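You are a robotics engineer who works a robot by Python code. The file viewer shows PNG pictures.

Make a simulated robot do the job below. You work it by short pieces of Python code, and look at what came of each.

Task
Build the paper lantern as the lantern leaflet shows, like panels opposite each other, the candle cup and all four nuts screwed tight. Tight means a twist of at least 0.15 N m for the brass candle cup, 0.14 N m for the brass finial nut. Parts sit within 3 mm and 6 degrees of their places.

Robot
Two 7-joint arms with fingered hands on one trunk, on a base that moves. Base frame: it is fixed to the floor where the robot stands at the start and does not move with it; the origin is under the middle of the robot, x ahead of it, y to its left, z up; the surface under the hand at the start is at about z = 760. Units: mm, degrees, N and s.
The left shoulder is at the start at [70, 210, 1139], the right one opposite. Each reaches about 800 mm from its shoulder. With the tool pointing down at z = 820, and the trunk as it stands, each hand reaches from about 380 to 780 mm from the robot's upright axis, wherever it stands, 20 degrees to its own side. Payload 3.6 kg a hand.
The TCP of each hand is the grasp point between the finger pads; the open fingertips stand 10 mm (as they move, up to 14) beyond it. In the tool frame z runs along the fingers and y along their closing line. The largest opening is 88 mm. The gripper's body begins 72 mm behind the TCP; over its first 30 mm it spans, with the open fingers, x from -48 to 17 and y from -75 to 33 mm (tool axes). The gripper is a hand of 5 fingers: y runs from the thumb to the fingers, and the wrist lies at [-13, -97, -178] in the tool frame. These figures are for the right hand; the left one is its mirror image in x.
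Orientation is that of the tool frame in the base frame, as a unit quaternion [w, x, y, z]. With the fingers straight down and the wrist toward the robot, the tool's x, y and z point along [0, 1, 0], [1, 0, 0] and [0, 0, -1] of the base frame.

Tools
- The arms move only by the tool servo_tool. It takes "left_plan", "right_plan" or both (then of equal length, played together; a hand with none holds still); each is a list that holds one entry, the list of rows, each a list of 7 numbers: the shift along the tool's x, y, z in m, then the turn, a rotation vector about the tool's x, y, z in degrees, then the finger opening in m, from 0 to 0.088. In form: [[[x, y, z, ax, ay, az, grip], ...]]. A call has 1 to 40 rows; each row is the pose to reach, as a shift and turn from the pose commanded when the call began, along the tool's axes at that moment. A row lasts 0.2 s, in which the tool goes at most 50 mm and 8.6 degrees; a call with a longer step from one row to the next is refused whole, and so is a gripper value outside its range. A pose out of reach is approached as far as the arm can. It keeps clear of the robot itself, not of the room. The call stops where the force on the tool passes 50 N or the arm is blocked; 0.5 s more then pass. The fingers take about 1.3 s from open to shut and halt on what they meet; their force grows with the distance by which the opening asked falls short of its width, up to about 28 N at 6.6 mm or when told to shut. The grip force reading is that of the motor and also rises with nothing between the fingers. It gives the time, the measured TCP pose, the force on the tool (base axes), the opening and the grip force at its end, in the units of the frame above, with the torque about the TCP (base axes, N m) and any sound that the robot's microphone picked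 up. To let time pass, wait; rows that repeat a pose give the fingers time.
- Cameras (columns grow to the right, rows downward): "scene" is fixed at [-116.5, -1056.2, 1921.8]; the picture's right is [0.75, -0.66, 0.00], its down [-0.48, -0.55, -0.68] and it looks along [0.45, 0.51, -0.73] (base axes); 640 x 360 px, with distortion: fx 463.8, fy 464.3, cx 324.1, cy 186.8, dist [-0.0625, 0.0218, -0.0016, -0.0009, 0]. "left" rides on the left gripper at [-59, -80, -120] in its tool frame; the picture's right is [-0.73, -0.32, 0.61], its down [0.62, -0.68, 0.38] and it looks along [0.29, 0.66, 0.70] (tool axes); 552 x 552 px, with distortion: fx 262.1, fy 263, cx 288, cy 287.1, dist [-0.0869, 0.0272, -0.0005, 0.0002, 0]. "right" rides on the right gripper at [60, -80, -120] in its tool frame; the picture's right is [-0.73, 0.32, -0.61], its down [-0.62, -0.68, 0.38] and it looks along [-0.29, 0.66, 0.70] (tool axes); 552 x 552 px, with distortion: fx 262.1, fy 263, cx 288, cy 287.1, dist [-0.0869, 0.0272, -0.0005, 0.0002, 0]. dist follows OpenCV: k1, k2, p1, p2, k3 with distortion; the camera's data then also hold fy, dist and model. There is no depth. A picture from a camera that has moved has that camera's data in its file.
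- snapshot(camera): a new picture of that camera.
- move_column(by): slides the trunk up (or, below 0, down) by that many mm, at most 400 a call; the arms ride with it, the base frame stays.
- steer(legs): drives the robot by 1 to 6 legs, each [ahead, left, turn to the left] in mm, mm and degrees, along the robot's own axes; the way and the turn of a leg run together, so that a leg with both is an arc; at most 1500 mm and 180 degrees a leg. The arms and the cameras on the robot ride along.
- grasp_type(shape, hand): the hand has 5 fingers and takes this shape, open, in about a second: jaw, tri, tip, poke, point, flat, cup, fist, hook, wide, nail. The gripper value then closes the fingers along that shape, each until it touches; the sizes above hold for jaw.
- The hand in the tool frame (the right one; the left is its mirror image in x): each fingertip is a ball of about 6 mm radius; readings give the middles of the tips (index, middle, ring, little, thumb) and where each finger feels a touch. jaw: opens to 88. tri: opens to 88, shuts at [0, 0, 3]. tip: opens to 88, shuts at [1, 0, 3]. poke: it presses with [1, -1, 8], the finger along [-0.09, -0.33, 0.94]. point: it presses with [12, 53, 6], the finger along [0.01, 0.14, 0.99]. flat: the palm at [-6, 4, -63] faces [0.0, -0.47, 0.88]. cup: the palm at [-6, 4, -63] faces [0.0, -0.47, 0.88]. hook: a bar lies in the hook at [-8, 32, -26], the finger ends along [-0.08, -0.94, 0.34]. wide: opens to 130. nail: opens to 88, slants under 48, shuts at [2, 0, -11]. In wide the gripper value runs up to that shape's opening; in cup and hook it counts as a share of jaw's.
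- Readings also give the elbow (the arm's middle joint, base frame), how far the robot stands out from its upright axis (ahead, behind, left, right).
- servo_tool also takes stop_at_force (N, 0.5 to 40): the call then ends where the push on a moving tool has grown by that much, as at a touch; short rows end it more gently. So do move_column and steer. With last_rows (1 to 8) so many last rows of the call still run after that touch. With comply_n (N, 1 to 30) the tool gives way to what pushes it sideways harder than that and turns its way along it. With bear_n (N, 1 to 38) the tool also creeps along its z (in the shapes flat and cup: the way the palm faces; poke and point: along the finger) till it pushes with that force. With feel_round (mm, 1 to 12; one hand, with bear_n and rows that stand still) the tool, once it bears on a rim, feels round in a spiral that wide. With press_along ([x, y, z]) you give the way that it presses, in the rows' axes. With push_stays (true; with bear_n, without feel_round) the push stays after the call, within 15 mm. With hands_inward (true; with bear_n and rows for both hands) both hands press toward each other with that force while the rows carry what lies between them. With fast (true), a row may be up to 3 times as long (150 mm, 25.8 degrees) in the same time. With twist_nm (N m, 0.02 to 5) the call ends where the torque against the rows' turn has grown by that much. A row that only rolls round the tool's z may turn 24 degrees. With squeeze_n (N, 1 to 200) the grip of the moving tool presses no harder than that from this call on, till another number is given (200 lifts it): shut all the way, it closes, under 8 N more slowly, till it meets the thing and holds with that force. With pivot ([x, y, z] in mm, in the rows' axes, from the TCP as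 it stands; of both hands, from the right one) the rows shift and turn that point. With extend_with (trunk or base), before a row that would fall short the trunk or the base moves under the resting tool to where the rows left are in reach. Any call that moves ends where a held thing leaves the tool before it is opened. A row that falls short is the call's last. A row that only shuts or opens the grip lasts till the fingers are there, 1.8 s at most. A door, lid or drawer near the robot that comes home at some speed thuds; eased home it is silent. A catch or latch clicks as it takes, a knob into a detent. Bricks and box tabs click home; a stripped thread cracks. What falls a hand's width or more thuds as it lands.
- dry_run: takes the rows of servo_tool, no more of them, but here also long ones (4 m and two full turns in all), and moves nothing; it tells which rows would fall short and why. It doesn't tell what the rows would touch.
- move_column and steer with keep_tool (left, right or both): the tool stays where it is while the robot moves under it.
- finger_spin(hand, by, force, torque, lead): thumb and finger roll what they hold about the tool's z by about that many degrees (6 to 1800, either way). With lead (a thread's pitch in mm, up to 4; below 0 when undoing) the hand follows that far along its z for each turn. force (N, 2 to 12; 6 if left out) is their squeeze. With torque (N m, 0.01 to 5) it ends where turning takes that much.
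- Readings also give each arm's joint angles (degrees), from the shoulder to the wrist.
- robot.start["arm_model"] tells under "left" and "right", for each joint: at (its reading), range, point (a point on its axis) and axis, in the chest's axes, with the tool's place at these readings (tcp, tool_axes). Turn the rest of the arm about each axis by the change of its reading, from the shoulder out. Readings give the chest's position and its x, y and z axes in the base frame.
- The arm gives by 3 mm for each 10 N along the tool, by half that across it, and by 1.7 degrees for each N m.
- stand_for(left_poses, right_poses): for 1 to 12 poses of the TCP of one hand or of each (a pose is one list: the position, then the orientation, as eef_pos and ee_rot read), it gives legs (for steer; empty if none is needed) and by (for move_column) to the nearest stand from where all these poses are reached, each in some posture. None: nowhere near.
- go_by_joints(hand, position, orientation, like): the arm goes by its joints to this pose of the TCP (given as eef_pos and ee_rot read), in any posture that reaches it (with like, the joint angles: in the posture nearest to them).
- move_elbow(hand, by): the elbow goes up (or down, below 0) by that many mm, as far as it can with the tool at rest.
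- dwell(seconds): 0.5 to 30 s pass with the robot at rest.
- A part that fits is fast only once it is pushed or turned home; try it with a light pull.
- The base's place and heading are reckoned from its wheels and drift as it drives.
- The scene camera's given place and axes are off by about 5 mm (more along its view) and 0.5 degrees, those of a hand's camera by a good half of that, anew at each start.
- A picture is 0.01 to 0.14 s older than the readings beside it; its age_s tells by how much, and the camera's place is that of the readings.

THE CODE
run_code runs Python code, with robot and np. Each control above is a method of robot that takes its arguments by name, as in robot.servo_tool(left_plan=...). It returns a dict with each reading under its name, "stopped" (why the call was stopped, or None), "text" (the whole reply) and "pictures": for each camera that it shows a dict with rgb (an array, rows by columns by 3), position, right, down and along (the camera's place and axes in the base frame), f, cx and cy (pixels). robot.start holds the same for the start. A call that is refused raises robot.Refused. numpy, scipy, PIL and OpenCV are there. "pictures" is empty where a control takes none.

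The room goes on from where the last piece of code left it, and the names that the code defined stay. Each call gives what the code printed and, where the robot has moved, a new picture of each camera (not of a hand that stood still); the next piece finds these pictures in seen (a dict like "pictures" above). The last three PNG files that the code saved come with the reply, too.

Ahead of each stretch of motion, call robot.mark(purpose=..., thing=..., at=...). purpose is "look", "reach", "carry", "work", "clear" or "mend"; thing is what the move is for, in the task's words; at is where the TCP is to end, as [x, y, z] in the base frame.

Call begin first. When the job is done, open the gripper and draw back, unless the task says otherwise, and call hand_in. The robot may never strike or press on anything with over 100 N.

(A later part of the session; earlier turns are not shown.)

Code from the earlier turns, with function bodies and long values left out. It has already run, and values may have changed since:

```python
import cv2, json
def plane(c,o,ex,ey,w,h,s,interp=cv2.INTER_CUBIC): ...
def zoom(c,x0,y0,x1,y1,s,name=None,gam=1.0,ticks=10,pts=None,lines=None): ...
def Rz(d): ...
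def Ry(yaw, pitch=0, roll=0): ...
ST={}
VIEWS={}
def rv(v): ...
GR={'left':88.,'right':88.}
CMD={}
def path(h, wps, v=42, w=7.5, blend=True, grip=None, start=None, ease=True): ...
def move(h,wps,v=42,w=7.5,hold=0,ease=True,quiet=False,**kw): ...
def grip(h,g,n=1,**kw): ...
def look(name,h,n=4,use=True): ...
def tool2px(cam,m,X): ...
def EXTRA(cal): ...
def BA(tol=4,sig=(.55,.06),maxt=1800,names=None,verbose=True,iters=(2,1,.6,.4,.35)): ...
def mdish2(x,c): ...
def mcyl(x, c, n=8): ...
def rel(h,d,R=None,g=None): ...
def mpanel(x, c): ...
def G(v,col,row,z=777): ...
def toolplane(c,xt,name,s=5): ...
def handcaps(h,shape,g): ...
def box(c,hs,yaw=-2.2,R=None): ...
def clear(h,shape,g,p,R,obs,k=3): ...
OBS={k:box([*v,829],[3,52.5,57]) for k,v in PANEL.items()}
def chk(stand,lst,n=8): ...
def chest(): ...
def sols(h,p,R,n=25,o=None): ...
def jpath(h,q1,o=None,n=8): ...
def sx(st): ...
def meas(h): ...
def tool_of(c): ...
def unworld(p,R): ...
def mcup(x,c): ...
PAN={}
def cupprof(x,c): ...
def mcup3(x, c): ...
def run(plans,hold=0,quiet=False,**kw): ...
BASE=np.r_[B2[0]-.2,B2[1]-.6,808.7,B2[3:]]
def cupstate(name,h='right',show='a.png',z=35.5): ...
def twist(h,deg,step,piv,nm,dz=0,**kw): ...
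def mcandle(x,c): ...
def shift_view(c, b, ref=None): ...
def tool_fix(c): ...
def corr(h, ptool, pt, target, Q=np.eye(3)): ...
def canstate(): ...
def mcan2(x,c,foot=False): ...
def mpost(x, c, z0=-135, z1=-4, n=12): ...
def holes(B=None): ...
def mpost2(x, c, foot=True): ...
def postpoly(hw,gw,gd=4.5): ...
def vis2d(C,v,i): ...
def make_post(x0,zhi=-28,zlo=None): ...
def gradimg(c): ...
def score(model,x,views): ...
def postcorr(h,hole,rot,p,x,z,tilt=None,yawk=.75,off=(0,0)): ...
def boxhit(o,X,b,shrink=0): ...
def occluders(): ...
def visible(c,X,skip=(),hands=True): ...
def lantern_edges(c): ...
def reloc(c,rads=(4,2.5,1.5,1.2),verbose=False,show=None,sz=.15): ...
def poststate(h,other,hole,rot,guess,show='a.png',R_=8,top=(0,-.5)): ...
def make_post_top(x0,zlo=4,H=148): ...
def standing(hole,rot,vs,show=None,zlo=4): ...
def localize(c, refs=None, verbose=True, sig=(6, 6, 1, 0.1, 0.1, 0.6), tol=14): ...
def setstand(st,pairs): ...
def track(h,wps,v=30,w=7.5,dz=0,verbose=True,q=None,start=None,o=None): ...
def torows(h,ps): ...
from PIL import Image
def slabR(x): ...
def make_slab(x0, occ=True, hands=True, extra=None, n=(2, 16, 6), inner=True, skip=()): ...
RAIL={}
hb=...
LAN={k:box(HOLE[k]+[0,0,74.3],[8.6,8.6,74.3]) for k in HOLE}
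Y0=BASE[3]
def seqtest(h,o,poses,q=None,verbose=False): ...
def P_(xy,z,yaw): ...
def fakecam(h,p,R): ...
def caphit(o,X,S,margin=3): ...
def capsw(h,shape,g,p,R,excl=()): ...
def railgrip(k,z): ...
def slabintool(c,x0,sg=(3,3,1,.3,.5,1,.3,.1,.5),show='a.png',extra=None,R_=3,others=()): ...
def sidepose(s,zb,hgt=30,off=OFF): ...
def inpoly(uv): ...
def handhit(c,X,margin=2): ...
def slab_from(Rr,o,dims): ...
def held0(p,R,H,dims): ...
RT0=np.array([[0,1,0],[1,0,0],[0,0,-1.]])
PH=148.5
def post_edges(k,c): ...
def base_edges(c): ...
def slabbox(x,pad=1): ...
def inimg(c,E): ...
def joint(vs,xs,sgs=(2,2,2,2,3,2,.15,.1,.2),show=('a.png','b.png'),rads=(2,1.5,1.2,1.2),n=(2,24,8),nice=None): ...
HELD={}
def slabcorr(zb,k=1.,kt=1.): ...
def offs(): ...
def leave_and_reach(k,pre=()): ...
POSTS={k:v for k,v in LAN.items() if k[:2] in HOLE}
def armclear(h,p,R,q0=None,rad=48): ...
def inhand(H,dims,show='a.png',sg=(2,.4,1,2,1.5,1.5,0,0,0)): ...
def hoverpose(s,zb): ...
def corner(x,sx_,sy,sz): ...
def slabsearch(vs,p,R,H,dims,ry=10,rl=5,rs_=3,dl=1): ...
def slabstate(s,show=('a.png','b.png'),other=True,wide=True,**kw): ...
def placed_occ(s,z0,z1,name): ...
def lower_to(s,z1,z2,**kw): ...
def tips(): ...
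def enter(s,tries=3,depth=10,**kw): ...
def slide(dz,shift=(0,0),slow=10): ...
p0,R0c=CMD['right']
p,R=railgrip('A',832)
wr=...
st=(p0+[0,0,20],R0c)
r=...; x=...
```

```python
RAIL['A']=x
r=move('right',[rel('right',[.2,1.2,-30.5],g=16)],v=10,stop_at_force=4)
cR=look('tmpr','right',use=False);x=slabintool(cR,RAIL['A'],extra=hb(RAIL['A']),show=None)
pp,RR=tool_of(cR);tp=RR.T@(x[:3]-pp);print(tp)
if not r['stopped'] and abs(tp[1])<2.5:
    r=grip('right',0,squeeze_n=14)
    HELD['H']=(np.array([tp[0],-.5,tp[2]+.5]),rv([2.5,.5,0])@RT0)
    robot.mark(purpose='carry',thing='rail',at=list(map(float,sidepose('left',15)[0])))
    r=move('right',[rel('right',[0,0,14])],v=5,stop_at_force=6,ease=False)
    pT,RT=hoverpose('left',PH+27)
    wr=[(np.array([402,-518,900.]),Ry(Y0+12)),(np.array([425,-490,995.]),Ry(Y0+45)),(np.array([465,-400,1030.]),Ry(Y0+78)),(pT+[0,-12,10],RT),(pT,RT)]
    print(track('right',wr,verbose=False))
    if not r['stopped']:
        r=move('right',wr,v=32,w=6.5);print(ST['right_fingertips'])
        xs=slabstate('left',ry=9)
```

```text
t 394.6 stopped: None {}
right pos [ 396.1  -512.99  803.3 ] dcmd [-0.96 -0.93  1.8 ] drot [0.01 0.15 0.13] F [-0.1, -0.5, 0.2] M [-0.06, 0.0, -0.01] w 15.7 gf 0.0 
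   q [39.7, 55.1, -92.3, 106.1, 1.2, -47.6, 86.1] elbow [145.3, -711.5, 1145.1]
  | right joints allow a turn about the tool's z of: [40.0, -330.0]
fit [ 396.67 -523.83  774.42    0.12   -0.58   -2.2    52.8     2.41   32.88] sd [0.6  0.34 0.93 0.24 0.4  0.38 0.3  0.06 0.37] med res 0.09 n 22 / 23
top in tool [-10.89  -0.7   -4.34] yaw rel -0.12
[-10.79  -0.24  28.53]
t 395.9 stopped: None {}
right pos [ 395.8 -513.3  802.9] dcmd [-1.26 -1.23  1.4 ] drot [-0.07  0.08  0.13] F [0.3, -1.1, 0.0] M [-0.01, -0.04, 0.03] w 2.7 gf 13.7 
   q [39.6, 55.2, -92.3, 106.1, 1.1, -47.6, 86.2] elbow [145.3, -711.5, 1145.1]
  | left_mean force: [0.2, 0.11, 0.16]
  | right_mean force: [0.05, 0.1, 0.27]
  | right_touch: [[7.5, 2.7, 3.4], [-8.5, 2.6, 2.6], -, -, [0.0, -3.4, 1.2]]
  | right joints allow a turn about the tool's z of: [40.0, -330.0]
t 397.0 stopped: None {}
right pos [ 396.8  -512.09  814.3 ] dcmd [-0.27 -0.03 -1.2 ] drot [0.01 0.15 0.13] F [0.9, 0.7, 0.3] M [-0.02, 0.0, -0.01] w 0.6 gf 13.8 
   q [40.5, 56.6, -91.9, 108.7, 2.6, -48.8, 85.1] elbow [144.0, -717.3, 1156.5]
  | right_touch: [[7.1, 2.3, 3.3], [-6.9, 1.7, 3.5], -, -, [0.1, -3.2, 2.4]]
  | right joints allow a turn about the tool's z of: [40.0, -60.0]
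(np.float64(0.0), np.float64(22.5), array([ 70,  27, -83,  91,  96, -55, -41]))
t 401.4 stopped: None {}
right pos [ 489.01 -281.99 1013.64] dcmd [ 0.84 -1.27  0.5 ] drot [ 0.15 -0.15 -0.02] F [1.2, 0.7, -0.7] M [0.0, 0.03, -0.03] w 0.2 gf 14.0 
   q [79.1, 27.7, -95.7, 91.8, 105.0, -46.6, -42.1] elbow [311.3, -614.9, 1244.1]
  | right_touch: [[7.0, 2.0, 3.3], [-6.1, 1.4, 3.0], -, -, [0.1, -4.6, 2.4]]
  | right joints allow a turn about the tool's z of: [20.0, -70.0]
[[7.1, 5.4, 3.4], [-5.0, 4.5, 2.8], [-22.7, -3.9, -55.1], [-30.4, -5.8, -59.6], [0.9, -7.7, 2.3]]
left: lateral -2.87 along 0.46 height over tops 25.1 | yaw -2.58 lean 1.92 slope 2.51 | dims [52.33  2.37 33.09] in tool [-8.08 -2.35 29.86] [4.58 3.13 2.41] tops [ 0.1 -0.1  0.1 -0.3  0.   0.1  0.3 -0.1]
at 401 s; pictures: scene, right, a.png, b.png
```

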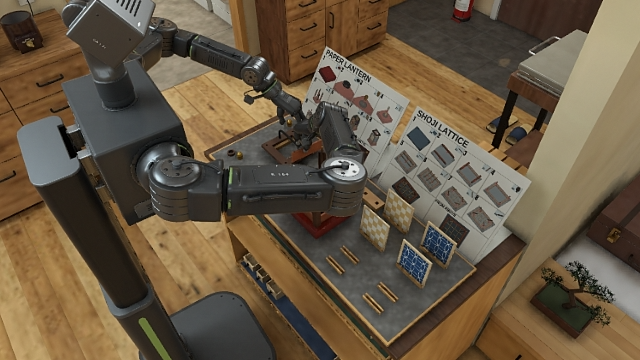

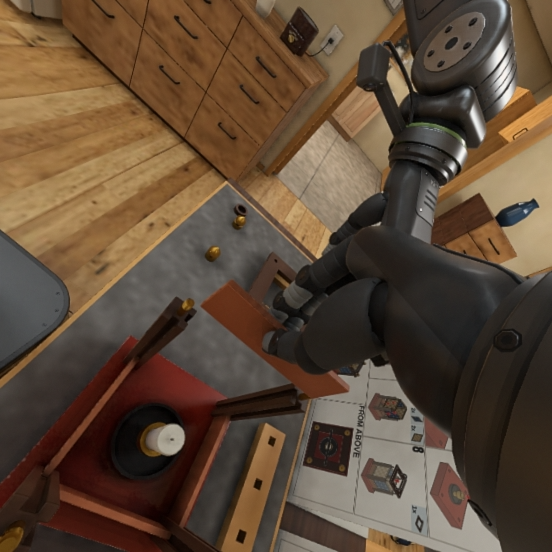

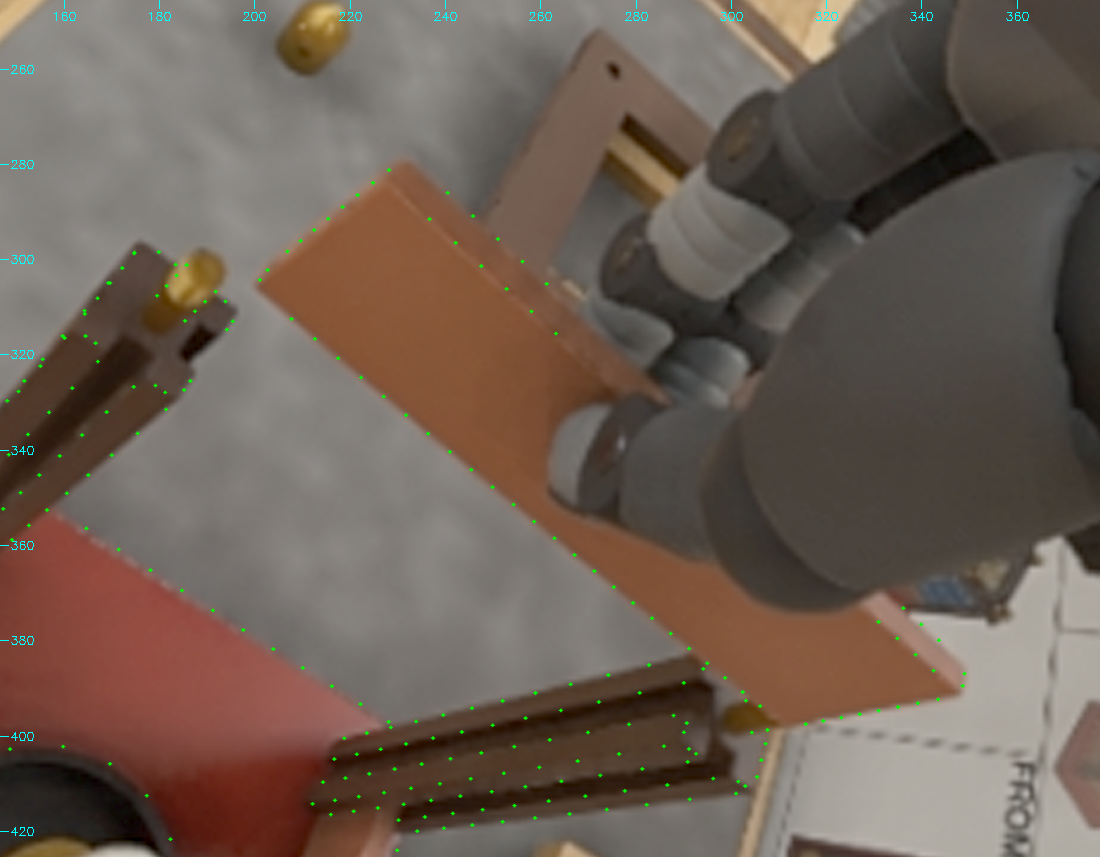

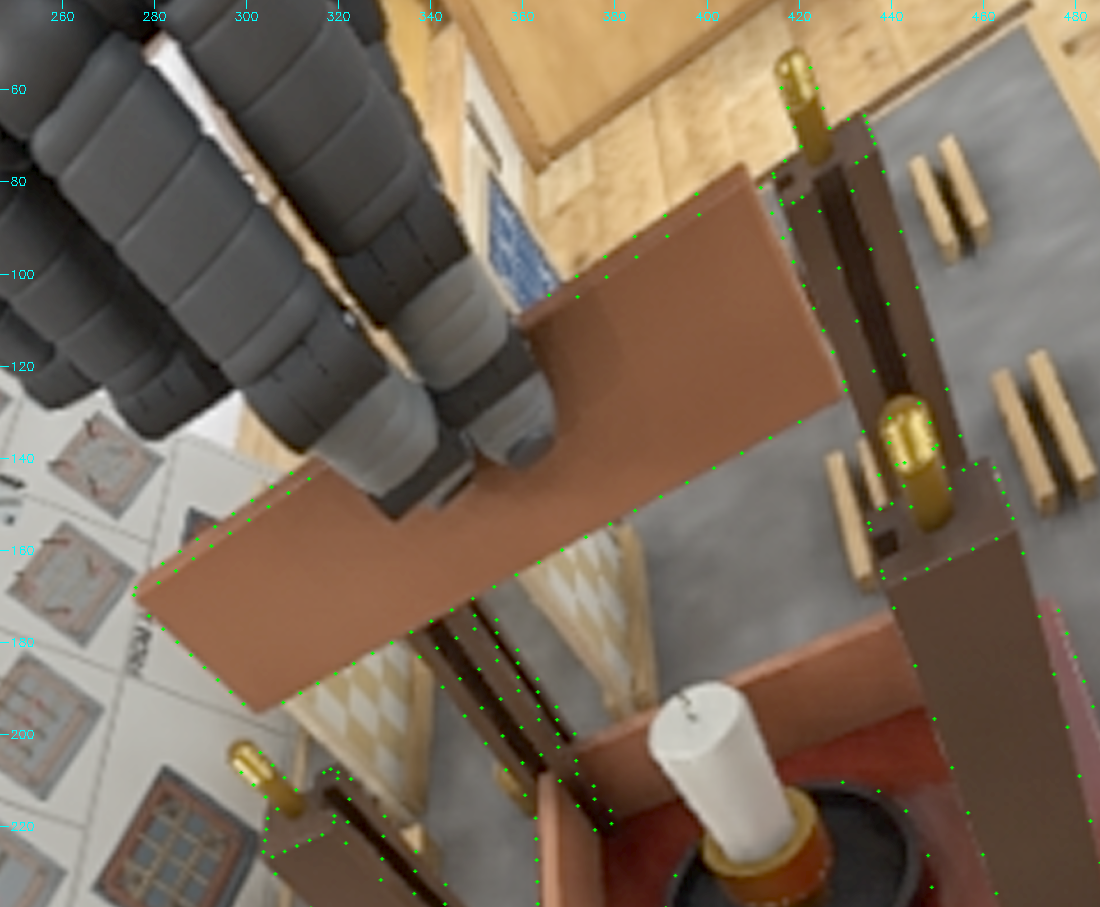

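```python
xs=lower_to('left',24,3.5,ry=7,rl=2.5,rs_=1.5)
ok=enter('left',tries=2)
R0c=CMD['right'][1]
for z in(31,38,45,55,65): print(z,clear('right','tri',12,np.r_[CMD['right'][0][:2],BASE[2]+z],R0c,LAN,4),armclear('right',np.r_[CMD['right'][0][:2],BASE[2]+z],R0c))
```

```text
t 403.6 stopped: None {}
right pos [ 488.   -279.49  989.54] dcmd [ 0.24  0.39 -1.55] drot [-0.28 -0.12 -0.32] F [0.1, -0.4, -0.3] M [0.0, -0.03, -0.02] w 0.2 gf 14.1 
   q [75.7, 27.7, -95.9, 90.8, 104.2, -43.6, -48.0] elbow [308.3, -615.0, 1231.9]
  | right_touch: [[7.7, 1.9, 2.9], [-4.6, 0.7, 2.8], -, -, [0.6, -3.8, 2.1]]
  | right joints allow a turn about the tool's z of: [20.0, -80.0]
[[7.7, 5.4, 2.6], [-5.0, 4.5, 2.8], [-22.7, -3.9, -55.1], [-30.4, -5.8, -59.6], [0.9, -7.7, 2.3]]
left: lateral 0.62 along 0.21 height over tops 1.8 | yaw 0.17 lean -0.29 slope 0.07 | dims [52.6   2.59 32.71] in tool [-8.01 -2.22 29.66] [3.85 3.05 2.23] tops [ 0.3  0.2 -0.1 -0.2  0.1  0.1  0.1 -0.1]
t 404.7 stopped: None {}
right pos [ 489.61 -281.68  991.54] dcmd [ 1.68 -1.33 -0.54] drot [-0.05 -0.07 -0.15] F [-0.7, 0.0, 0.5] M [-0.02, 0.02, -0.05] w 0.5 gf 14.3 
   q [75.8, 27.8, -95.9, 91.0, 104.2, -43.7, -47.9] elbow [309.7, -612.2, 1231.3]
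  | right_touch: [[8.8, 2.2, 2.9], [-6.4, 0.7, 2.8], -, -, [1.1, -3.5, 1.8]]
  | right joints allow a turn about the tool's z of: [20.0, -80.0]
tips moved [[7.7, 5.4, 2.6], [-7.9, 4.8, 3.6], [0.9, -7.7, 2.3]]
left: lateral 0.29 along 0.14 height over tops 3.3 | yaw 1.13 lean 0.12 slope -0.31 | dims [52.66  2.5  32.77] in tool [-8.06 -2.21 29.19] [4.29 2.77 1.04] tops [ 0.2  0.5 -0.1 -0.1  0.   0.   0.1 -0. ]
t 405.3 stopped: None {}
right pos [ 489.4  -279.28  989.84] dcmd [ 1.21  1.23 -1.8 ] drot [-0.25 -0.05  0.07] F [-0.3, -0.3, -0.1] M [-0.02, 0.03, -0.01] w 0.5 gf 14.8 
   q [75.9, 27.8, -96.2, 91.2, 103.5, -43.1, -46.4] elbow [309.7, -612.2, 1231.3]
  | right_touch: [[6.9, 1.2, 3.2], [-6.9, 0.8, 2.9], -, -, [1.5, -2.7, 1.5]]
  | right joints allow a turn about the tool's z of: [20.0, -80.0]
left: lateral 1.33 along -0.79 height over tops 2.7 | yaw 0.36 lean 0.15 slope -0.44 | dims [52.44  2.53 32.76] in tool [-8.82 -1.7  30.19] [4.3  2.5  1.24] tops [ 0.3  0.2 -0.2 -0.2  0.   0.   0.1  0.1]
not aligned
31 [(-6.5, 'candle', 'thumb'), (-3.6, 'NR', 'cam'), (4.3, 'NRs', 'cam'), (7.9, 'wick', 'thumb')] ((np.float64(4.6), 'NR'), array([ 274., -562., 1116.]), 35)
38 [(-6.5, 'candle', 'thumb'), (-2.0, 'NR', 'cam'), (4.3, 'NRs', 'cam'), (6.4, 'wick', 'thumb')] ((np.float64(10.1), 'NR'), array([ 275., -566., 1120.]), 35)
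45 [(-5.2, 'candle', 'thumb'), (1.9, 'NR', 'cam'), (4.3, 'NRs', 'cam'), (6.3, 'wick', 'thumb')] ((np.float64(15.8), 'NR'), array([ 276., -569., 1123.]), 35)
55 [(1.6, 'candle', 'thumb'), (4.5, 'NRs', 'cam'), (7.4, 'wick', 'thumb'), (9.7, 'NR', 'cam')] ((np.float64(23.9), 'NR'), array([ 278., -574., 1128.]), 35)
65 [(7.6, 'NRs', 'cam'), (10.4, 'candle', 'thumb'), (12.1, 'wick', 'thumb'), (16.0, 'FL', 'f3')] ((np.float64(32.3), 'NR'), array([ 280., -578., 1134.]), 35)
at 405 s; pictures: scene, right, a.png, b.png
```

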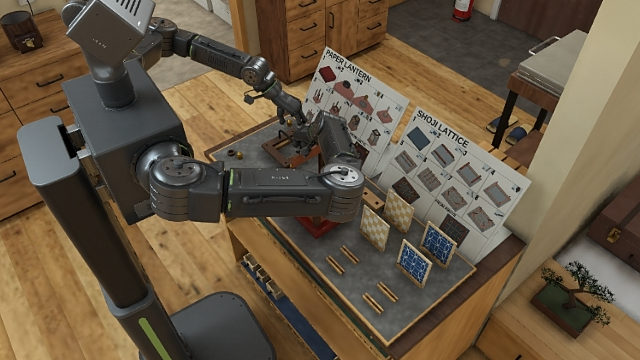

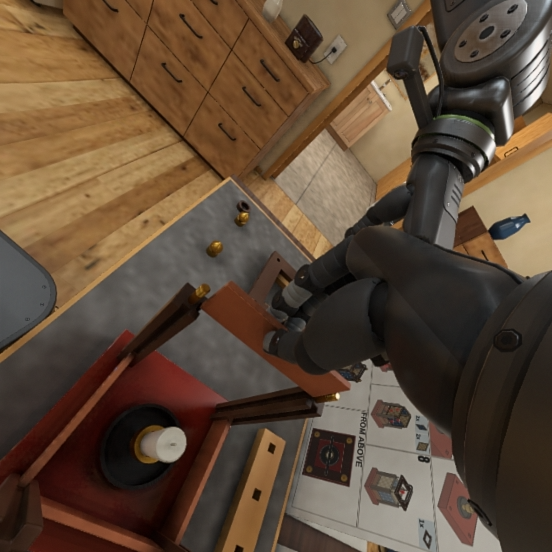

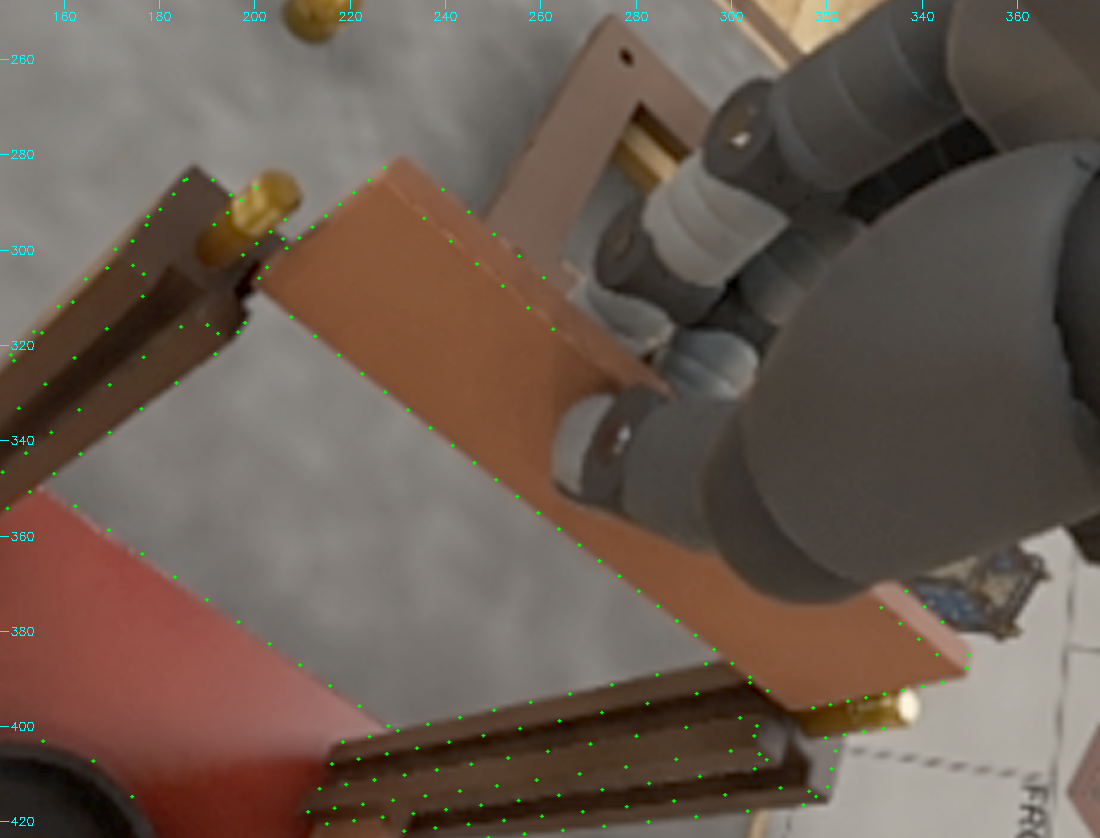

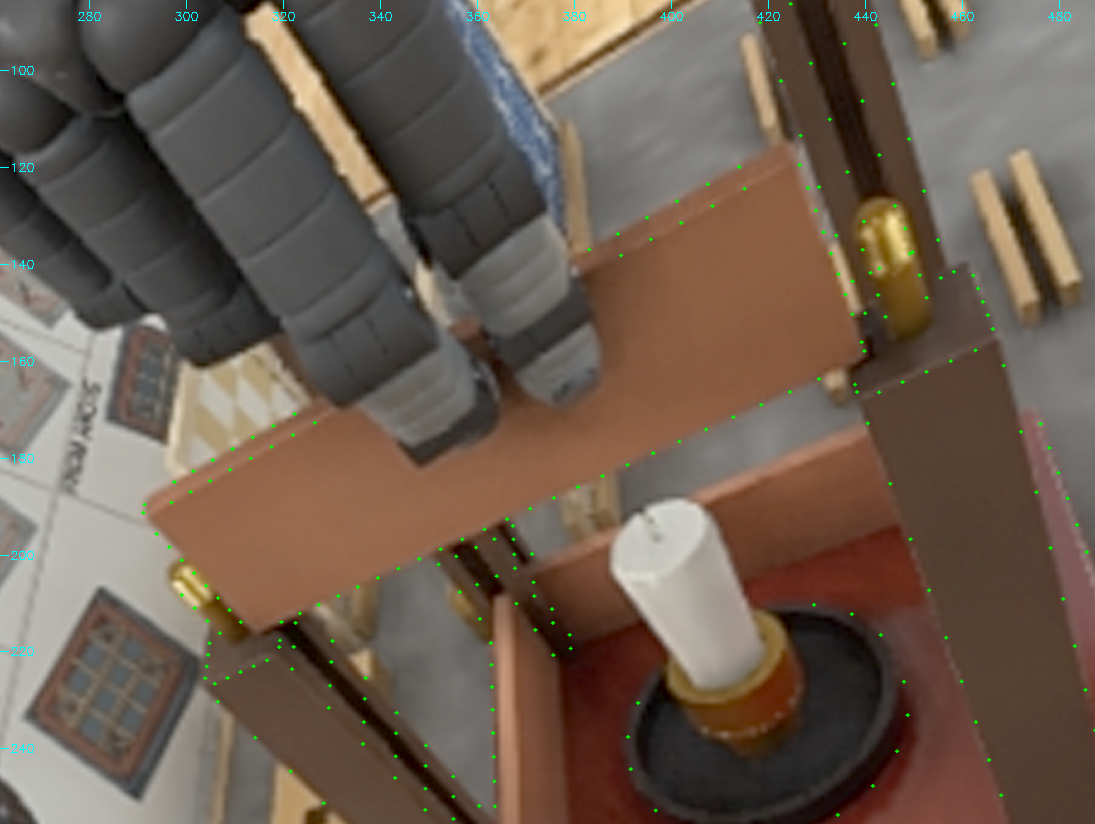

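```python
def enter(s,tries=3,depth=10,tol=.9,**kw):
    for i in range(tries+1):
        la,al,yw=offs()
        if abs(la)+abs(yw)*.9<tol and abs(al)<.9: break
        if i==tries: print('not aligned');return False
        t=slabcorr(HELD['x'][2]-BASE[2],kt=.6,k=.9);f0=tips()
        r=move('right',[t],v=2,w=2,ease=False,stop_at_force=2.5)
        same=np.abs(tips()-f0).max()<.3
        if not same: print('tips moved',tips().tolist())
        slabstate(s,wide=not same,ry=7,rl=2.5,rs_=1.5,**kw)
    p0,R0c=CMD['right'];d=-HELD['Rg']@[la,al,0]*.8;h=HELD['x'][2]-BASE[2]-PH;n=int((h+depth-3)/1.3)
    r=run({'right':[(p0+d+[0,0,-1.3*i],R0c,GR['right']) for i in range(1,n+1)]},stop_at_force=2);print(tips().tolist())
    slabstate(s,wide=False,**kw);return not r['stopped']
ok=enter('left',tries=2)
```

```text
t 406.3 stopped: None {}
right pos [ 487.91 -281.29  990.94] dcmd [ 0.43  0.52 -0.74] drot [ 0.01  0.05 -0.04] F [-0.1, 0.2, 0.4] M [0.0, 0.01, -0.02] w 1.1 gf 13.7 
   q [75.6, 28.3, -96.0, 91.5, 103.7, -42.9, -46.1] elbow [304.8, -616.8, 1229.8]
  | right_touch: [[7.4, 1.6, 3.4], [-9.7, 0.6, 3.3], -, -, [0.6, -2.3, 1.9]]
  | right joints allow a turn about the tool's z of: [20.0, -80.0]
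tips moved [[7.7, 5.4, 2.6], [-9.1, 4.9, 3.3], [0.0, -6.3, 2.1]]
left: lateral 0.04 along -1.05 height over tops 3.0 | yaw -0.71 lean 1.31 slope -0.25 | dims [52.71  2.48 33.01] in tool [-10.01  -1.76  30.25] [5.69 2.25 1.39] tops [ 0.2  0.  -0.  -0.1 -0.1 -0.1  0.1  0.1]
t 407.0 stopped: None {}
right pos [ 487.21 -282.59  989.94] dcmd [ 0.72 -0.25 -1.76] drot [-0.22  0.03 -0.32] F [-0.2, 0.5, 0.3] M [0.02, -0.03, -0.01] w 0.6 gf 14.1 
   q [75.1, 28.5, -95.5, 91.4, 104.5, -43.1, -47.5] elbow [303.5, -614.5, 1229.0]
  | right_touch: [[8.7, 2.7, 2.6], [-8.5, 2.2, 2.9], -, -, [-0.1, -3.0, 2.7]]
  | right joints allow a turn about the tool's z of: [20.0, -80.0]
tips moved [[8.3, 5.1, 3.8], [-9.1, 4.9, 3.3], [0.0, -6.3, 2.1]]
left: lateral 0.12 along 0.08 height over tops 3.1 | yaw 0.04 lean 1.14 slope 0.17 | dims [52.92  2.5  32.76] in tool [-9.82 -1.82 30.68] [6.03 2.56 1.03] tops [ 0.1 -0.1  0.1  0.1 -0.2 -0.   0.2 -0.1]
t 408.8 stopped: None {}
right pos [ 486.61 -281.79  981.94] dcmd [ 0.06  0.65 -0.66] drot [-0.1   0.03 -0.32] F [0.6, -0.1, -0.5] M [-0.02, 0.02, 0.02] w 0.1 gf 14.0 
   q [74.2, 28.2, -95.5, 90.7, 104.3, -42.7, -48.1] elbow [305.7, -616.7, 1227.2]
  | right_touch: [[6.7, 0.5, 3.0], [-5.4, 1.8, 3.3], -, -, [-0.1, -4.8, 2.0]]
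  | right joints allow a turn about the tool's z of: [20.0, -80.0]
[[7.1, 5.5, 2.6], [-5.0, 4.9, 3.0], [0.0, -6.3, 2.1]]
left: lateral 0.24 along 0.50 height over tops -4.7 | yaw 1.65 lean 0.39 slope 1.16 | dims [52.94  2.59 32.67] in tool [-9.56 -1.51 31.1 ] [ 5.49  3.45 -0.35] tops [-0.5  0.  -0.1  0.   0.4  0.4 -0.   0. ]
at 409 s; pictures: scene, right, a.png, b.png
```

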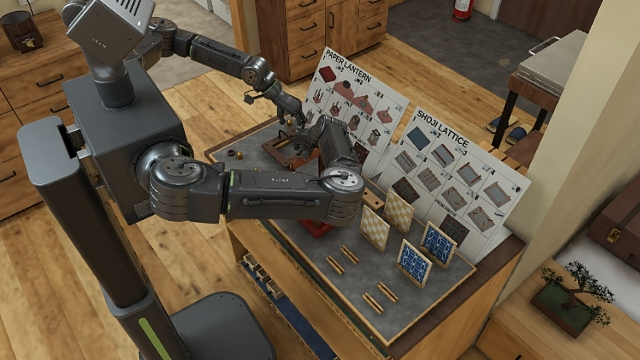

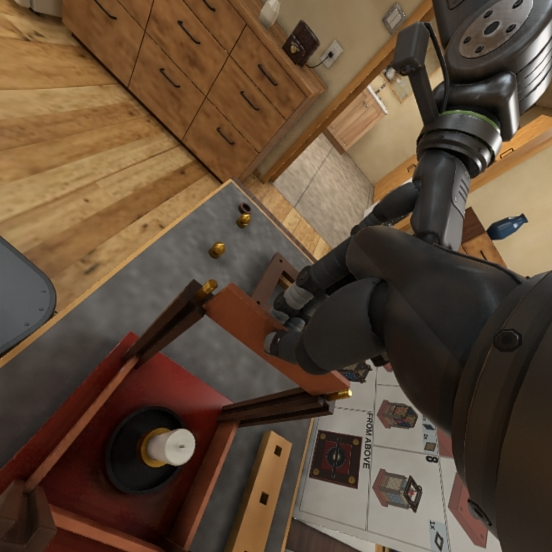

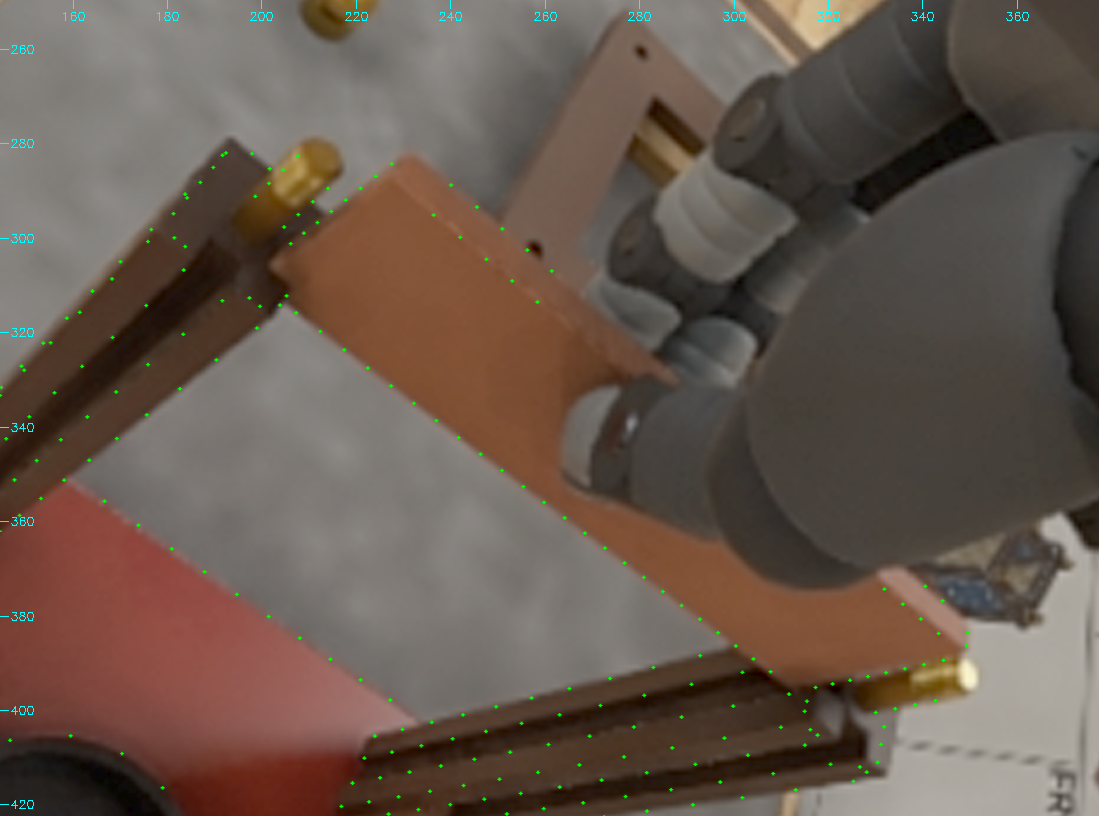

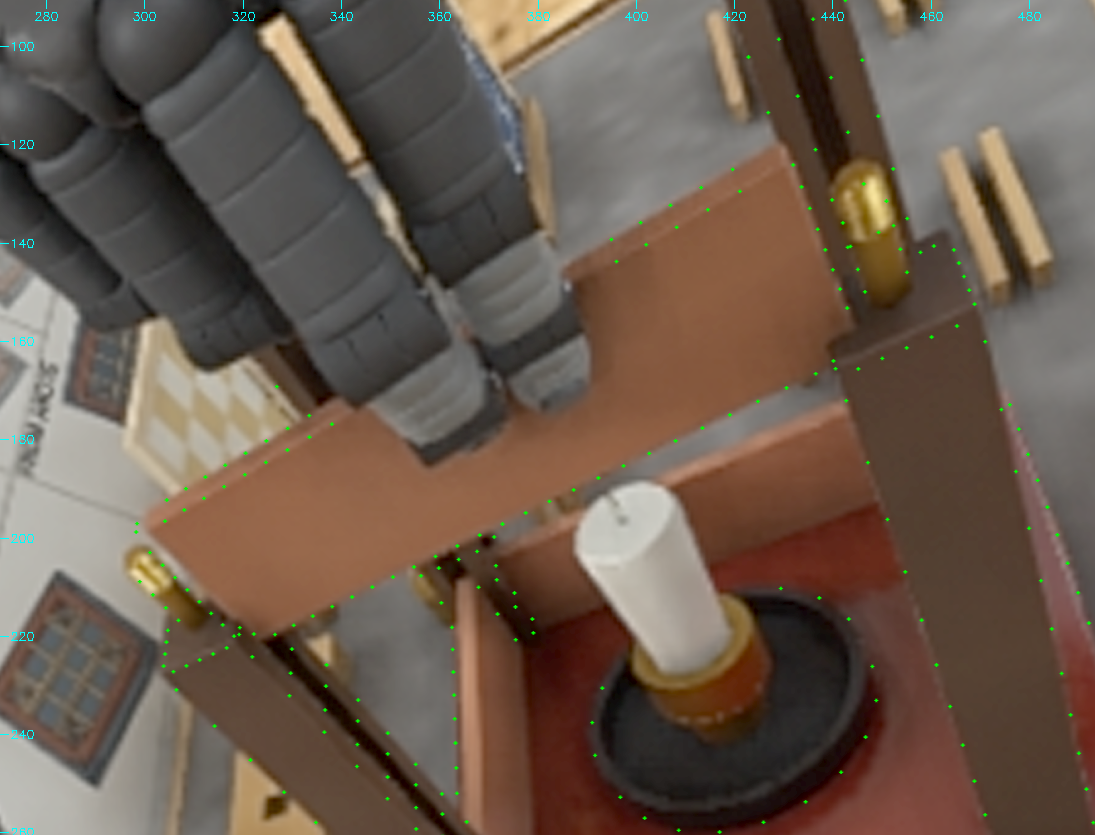

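```python
p0=CMD['right'][0]
r=move('right',[rel('right',[.3,0,BASE[2]+72-p0[2]])],v=5,ease=False,stop_at_force=3)
cL=look('L31','left',use=False);zoom(cL,240,0,520,330,3.6,'b.png',1.5,20)
R0c=CMD['right'][1]
for z in(45,50,55,60,65,72): print(z,clear('right','tri',12,np.r_[CMD['right'][0][:2],BASE[2]+z],R0c,LAN,4),armclear('right',np.r_[CMD['right'][0][:2],BASE[2]+z],R0c))
```

```text
t 413.6 stopped: None {}
right pos [ 485.23 -282.58  881.44] dcmd [-1.62 -0.15  0.74] drot [-0.11  0.03 -0.21] F [-0.7, 0.0, -0.8] M [-0.01, -0.06, 0.0] w 0.5 gf 13.6 
   q [63.4, 23.1, -96.8, 77.4, 106.1, -38.0, -61.7] elbow [293.6, -589.3, 1168.4]
  | right_touch: [[5.5, 1.3, 3.4], [-6.4, 2.0, 2.6], -, -, [-0.5, -3.2, 1.7]]
  | right joints allow a turn about the tool's z of: [10.0, -70.0]
45 [(-7.6, 'candle', 'thumb'), (-0.3, 'NR', 'cam'), (1.8, 'NRs', 'cam'), (4.5, 'wick', 'thumb')] ((np.float64(15.3), 'NR'), array([ 275., -572., 1120.]), 35)
50 [(-4.3, 'candle', 'thumb'), (1.8, 'NRs', 'cam'), (3.5, 'NR', 'cam'), (4.6, 'wick', 'thumb')] ((np.float64(19.2), 'NR'), array([ 276., -575., 1123.]), 35)
55 [(-0.1, 'candle', 'thumb'), (1.9, 'NRs', 'cam'), (5.6, 'wick', 'thumb'), (7.6, 'NR', 'cam')] ((np.float64(23.2), 'NR'), array([ 277., -577., 1125.]), 35)
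60 [(2.9, 'NRs', 'cam'), (4.4, 'candle', 'thumb'), (7.5, 'wick', 'thumb'), (12.1, 'NR', 'cam')] ((np.float64(27.3), 'NR'), array([ 278., -579., 1128.]), 34)
65 [(4.9, 'NRs', 'cam'), (9.1, 'candle', 'thumb'), (10.3, 'wick', 'thumb'), (15.0, 'NL', 'palm')] ((np.float64(31.5), 'NR'), array([ 279., -581., 1131.]), 34)
72 [(9.0, 'NRs', 'cam'), (15.0, 'NL', 'palm'), (15.1, 'wick', 'thumb'), (15.2, 'candle', 'thumb')] ((np.float64(37.4), 'NR'), array([ 280., -584., 1134.]), 34)
at 414 s; pictures: scene, right, b.png
```

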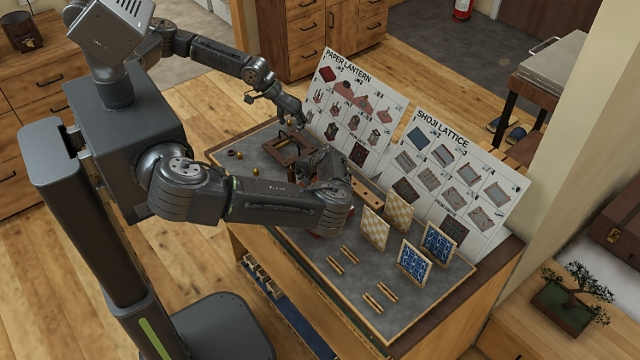

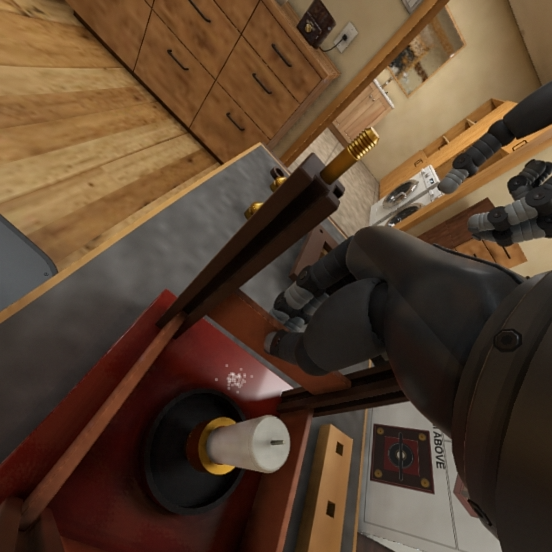

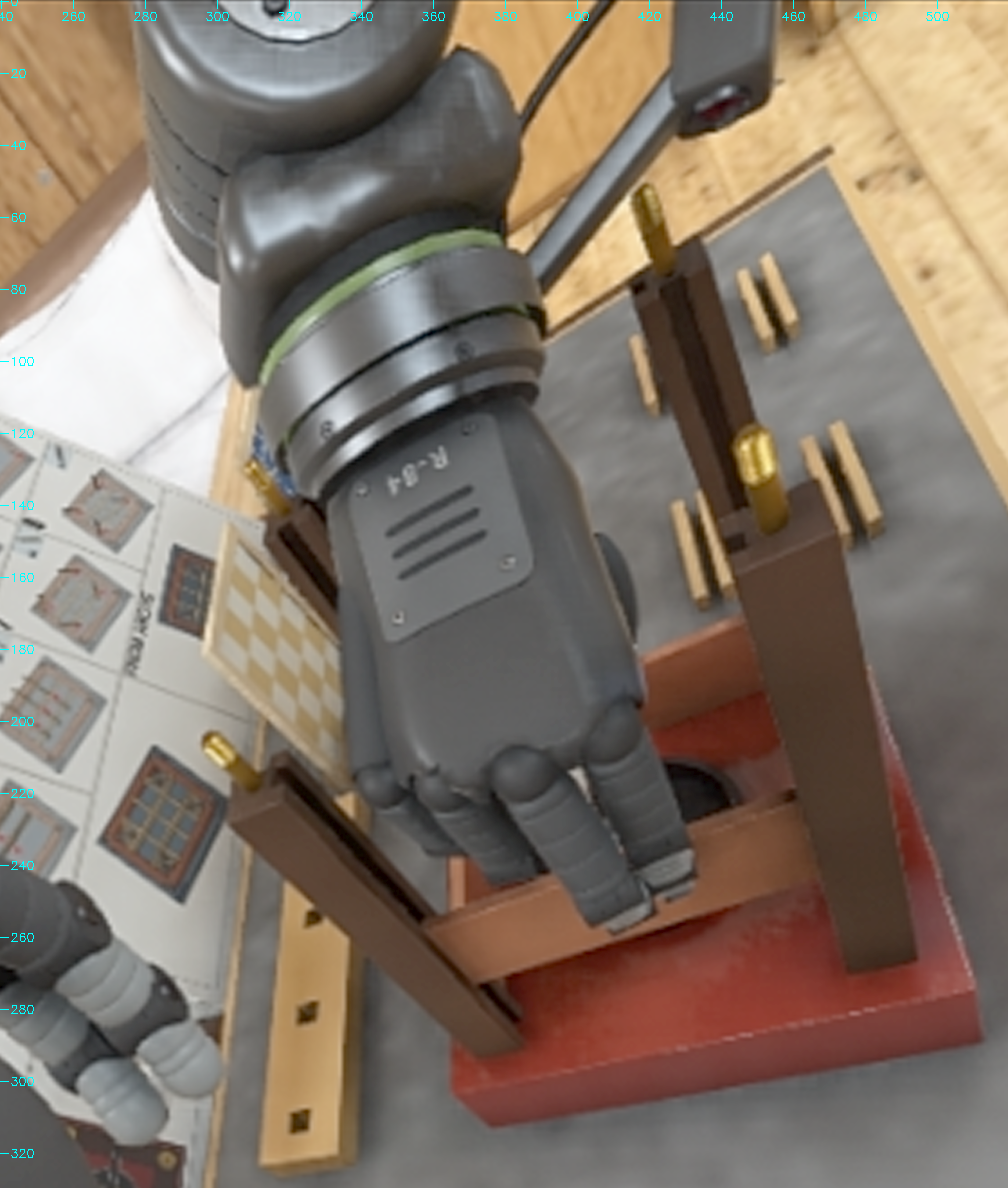

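```python
r=move('right',[rel('right',[0,0,-10])],v=3.5,ease=False,stop_at_force=2)
robot.mark(purpose='clear',thing='rail',at=list(map(float,np.r_[CMD['right'][0][:2],1003])))
r=grip('right',12,squeeze_n=200);print(r['text'][-600:])
cL=look('L32','left',use=False);zoom(cL,280,100,520,330,4.5,'b.png',1.5,20)
```

```text
t 415.8 stopped: None {}
right pos [ 485.13 -283.38  870.53] dcmd [-1.72 -0.94 -0.17] drot [-0.1   0.03 -0.32] F [0.3, 0.0, 0.0] M [0.03, 0.0, 0.0] w 0.0 gf 13.4 
   q [61.9, 22.7, -96.3, 75.5, 106.5, -38.0, -63.7] elbow [296.4, -587.9, 1159.1]
  | right_touch: [[5.9, 2.7, 2.6], [-6.0, 1.7, 3.1], -, -, [0.2, -3.0, 3.0]]
  | right joints allow a turn about the tool's z of: [10.0, -60.0]
t 417.5 stopped: None {}
right pos [ 484.93 -283.28  870.73] dcmd [-1.92 -0.84  0.03] drot [-0.1   0.03 -0.32] F [0.2, -0.5, -0.5] M [-0.04, -0.01, -0.02] w 11.7 gf 0.0 
   q [61.9, 22.7, -96.3, 75.6, 106.4, -37.9, -63.6] elbow [296.4, -587.9, 1159.1]
  | left_mean force: [0.18, 0.07, 0.17]
  | right_mean force: [0.29, 0.09, -0.11]
  | right joints allow a turn about the tool's z of: [10.0, -60.0]
t_width: 11.7
right_gripper_force: 0.0
right_shape: tri
right_fingertips: [[7.1, 11.5, 3.9], [-7.1, 11.7, 3.7], [-20.6, -7.2, -48.9], [-29.7, -7.2, -52.2], [-0.4, -13.0, 1.0]]
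right_joint angles: [61.9, 22.7, -96.3, 75.6, 106.4, -37.9, -63.6]
right_elbow: [296.4, -587.9, 1159.1]
right joints allow a turn about the tool's z of: [10.0, -60.0]
trunk travel left (down, up): [-838.0, 102.0]
robot x, y, heading: [11.4, -241.7, -7.8]
stands out: [560.0, 267.0, 516.0, 370.0]
chest position: [15.7, -242.9, 1301.9]
chest axes: [[0.9906, -0.1366, -0.003], [0.1366, 0.9906, -0.0007], [0.0031, 0.0003, 1.0]]
at 418 s; pictures: scene, right, b.png
```

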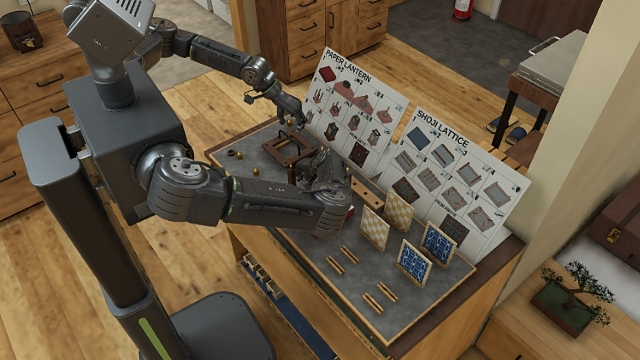

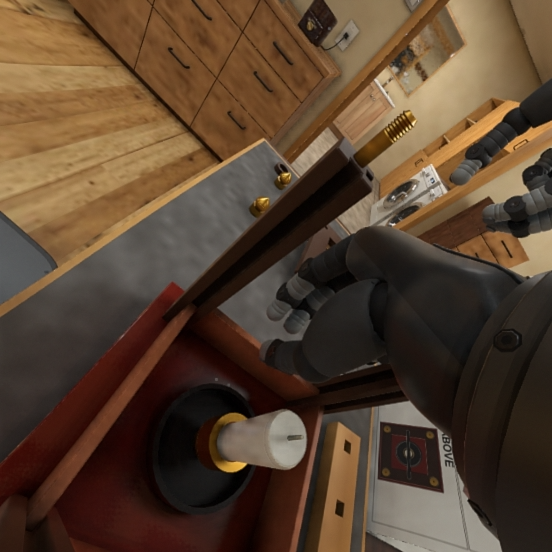

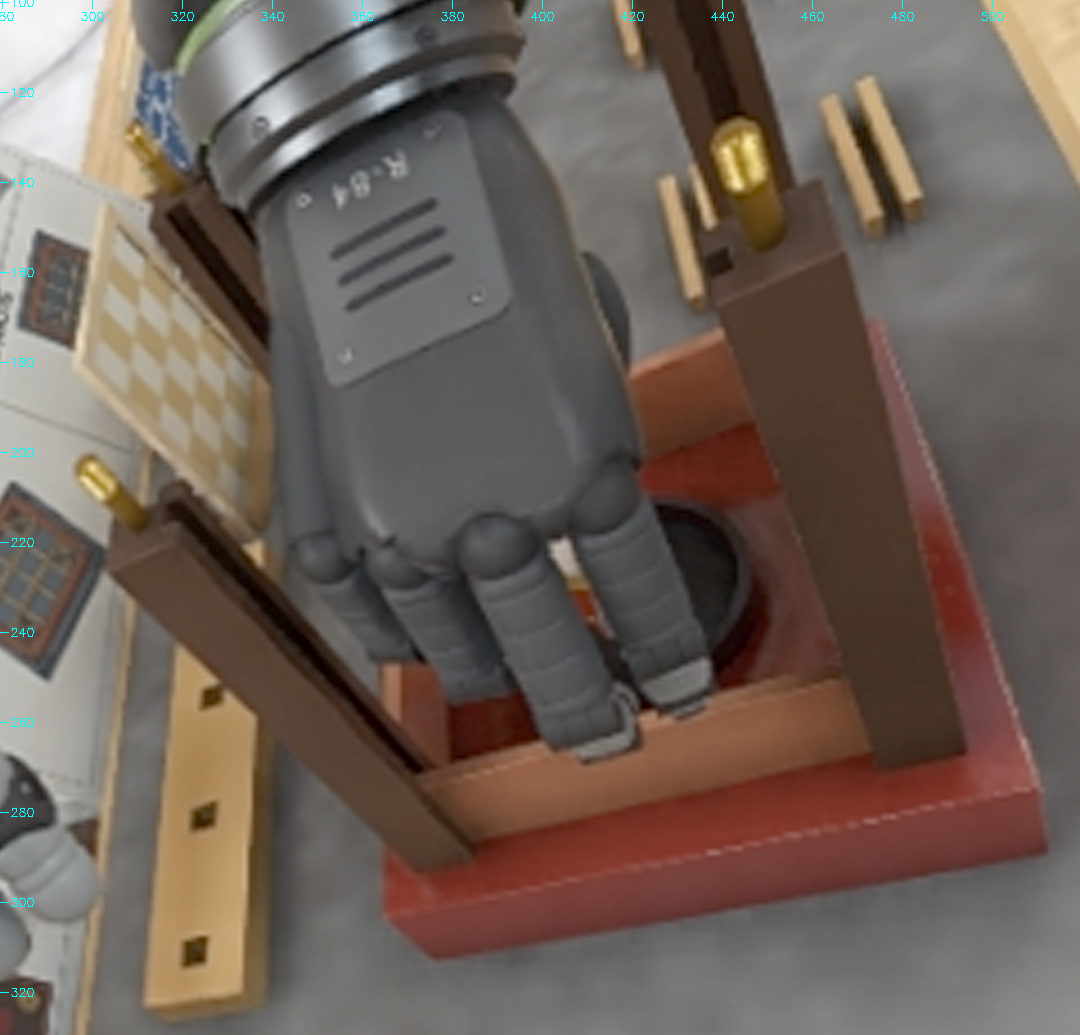

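```python
placed_occ('left',0,33,'r_left')
ims=[]
for n,k in(('R29','Yn'),('R26','Bn')):
    c=VIEWS[n];x=PAN[k];Rr=Rz(x[3]);o=x[:3]+Rr@[-2.4,62,8]
    im=plane(c,o,-Rr[:,1],[0,0,-1],124,130,5);im=np.ascontiguousarray(im)
    for z in range(0,121,10): cv2.line(im,(0,(z+8)*5),(25,(z+8)*5),(0,255,255),1);cv2.putText(im,str(z),(27,(z+8)*5+4),0,.4,(0,255,255),1)
    ims.append(im)
Image.fromarray(np.hstack(ims)).save('a.png')
PS={}
for k,x in PAN.items():
    x0=np.r_[x[:2],774.5,0,0,x[3],52.7,2.45,x[2]-774.5];PS[k]=x0
print(PS)
```

```text
{'Yf': array([ 647.23, -532.38,  774.5 ,    0.  ,    0.  ,   -2.18,   52.7 ,    2.45,  111.82]), 'Bf': array([ 641.13, -691.87,  774.5 ,    0.  ,    0.  ,   -2.2 ,   52.7 ,    2.45,  111.75]), 'Yn': array([ 547.29, -527.72,  774.5 ,    0.  ,    0.  ,   -2.36,   52.7 ,    2.45,  111.43]), 'Bn': array([ 540.52, -688.12,  774.5 ,    0.  ,    0.  ,   -2.46,   52.7 ,    2.45,  112.32])}
at 418 s; pictures: a.png
```

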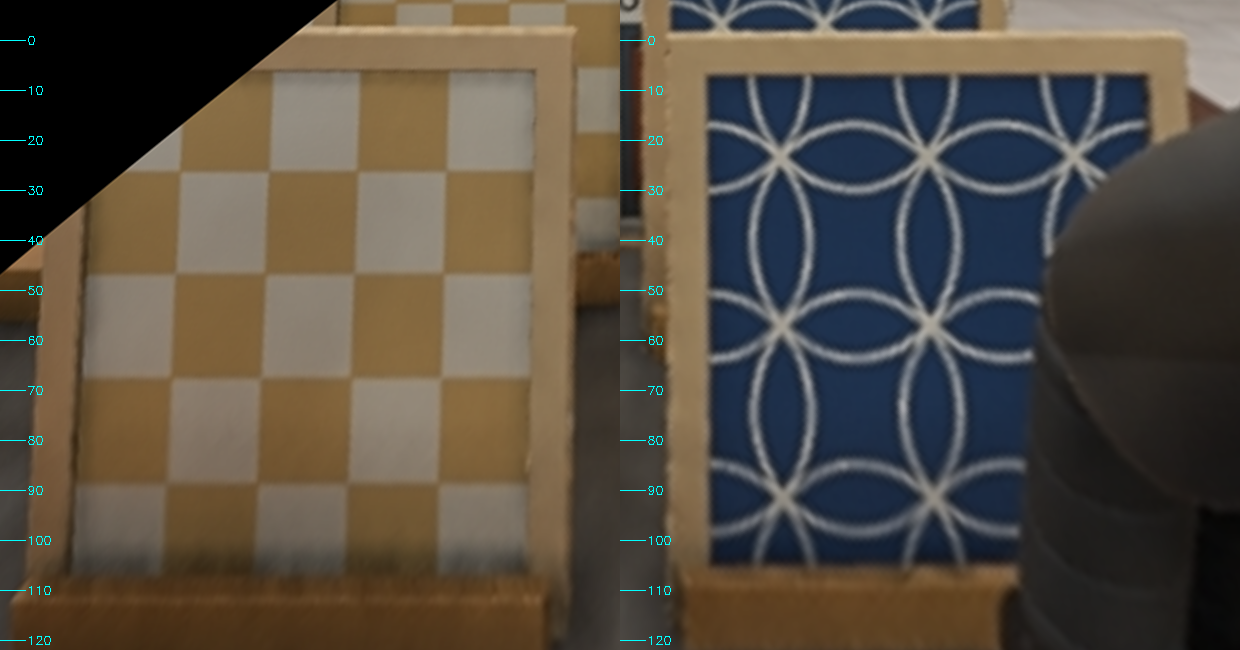

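```python
POFF=5
def pangrip(k,dz):
    x=PS[k];R=Ry(x[5]);return np.r_[x[:2],x[2]+x[8]+dz]+R[:,0]*POFF,R
r=move('right',[rel('right',[1,.5,20])],v=10,ease=False,stop_at_force=4)
p0,R0c=CMD['right'];p,R=pangrip('Bn',24)
wr=[(np.r_[p0[:2],1003.],R0c,14),(np.array([492,-330,1020.]),Ry(Y0+80,2),16),(np.array([515,-520,1005.]),Ry(Y0+30),18),(p+[0,10,40],R,20),(p,R,20)]
print(track('right',wr,verbose=False),min(clear('right','tri',g_,pp,RR,{**POSTS,**OBS},1)[0] for pp,RR,g_ in path('right',wr,v=10)[8:]))
robot.mark(purpose='reach',thing='blue panel',at=list(map(float,pangrip('Bn',-2.5)[0])))
if not r['stopped']:
    r=move('right',wr,v=30,w=7)
    cR=look('R32','right');cL=look('L33','left',use=False)
    hp=lambda x:[box(np.r_[x[:2],778],[11,52,7])]
    x=slabintool(cR,PS['Bn'],sg=(3,3,.7,.2,.7,1,.3,.1,.5),extra=hp(PS['Bn']),others=[VIEWS['R29'],VIEWS['R26']])
```

```text
t 419.0 stopped: None {}
right pos [ 485.43 -282.88  890.34] dcmd [-2.42 -0.95 -0.36] drot [-0.1   0.15 -0.32] F [0.7, 0.2, 0.0] M [0.03, -0.03, 0.01] w 11.7 gf 0.0 
   q [64.1, 24.0, -96.3, 79.1, 105.2, -38.6, -60.1] elbow [296.6, -595.4, 1173.9]
  | right joints allow a turn about the tool's z of: [10.0, -70.0]
(np.float64(0.0), np.float64(26.7), array([ 46,  57, -64,  79,  57, -38,  22])) (18.2, 'Bn', 'f1')
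t 424.5 stopped: None {}
right pos [ 538.72 -685.25  909.8 ] dcmd [-2.02 -2.13 -1.02] drot [-0.15  0.32 -0.23] F [0.8, 0.0, -0.6] M [-0.01, -0.02, 0.02] w 18.1 gf 0.0 
   q [73.5, 59.4, -105.4, 80.4, 60.6, -26.4, 37.7] elbow [186.1, -731.3, 1240.1]
  | right joints allow a turn about the tool's z of: [120.0, 0.0]
fit [ 539.47 -688.37  775.03   -0.04   -0.02   -2.41   52.72    2.43  112.62] sd [0.64 0.33 0.41 0.11 0.36 0.28 0.27 0.07 0.41] med res 0.17 n 94 / 100
top in tool [-3.57  0.18 22.7 ] yaw rel -0.25
at 424 s; pictures: scene, right, a.png
```

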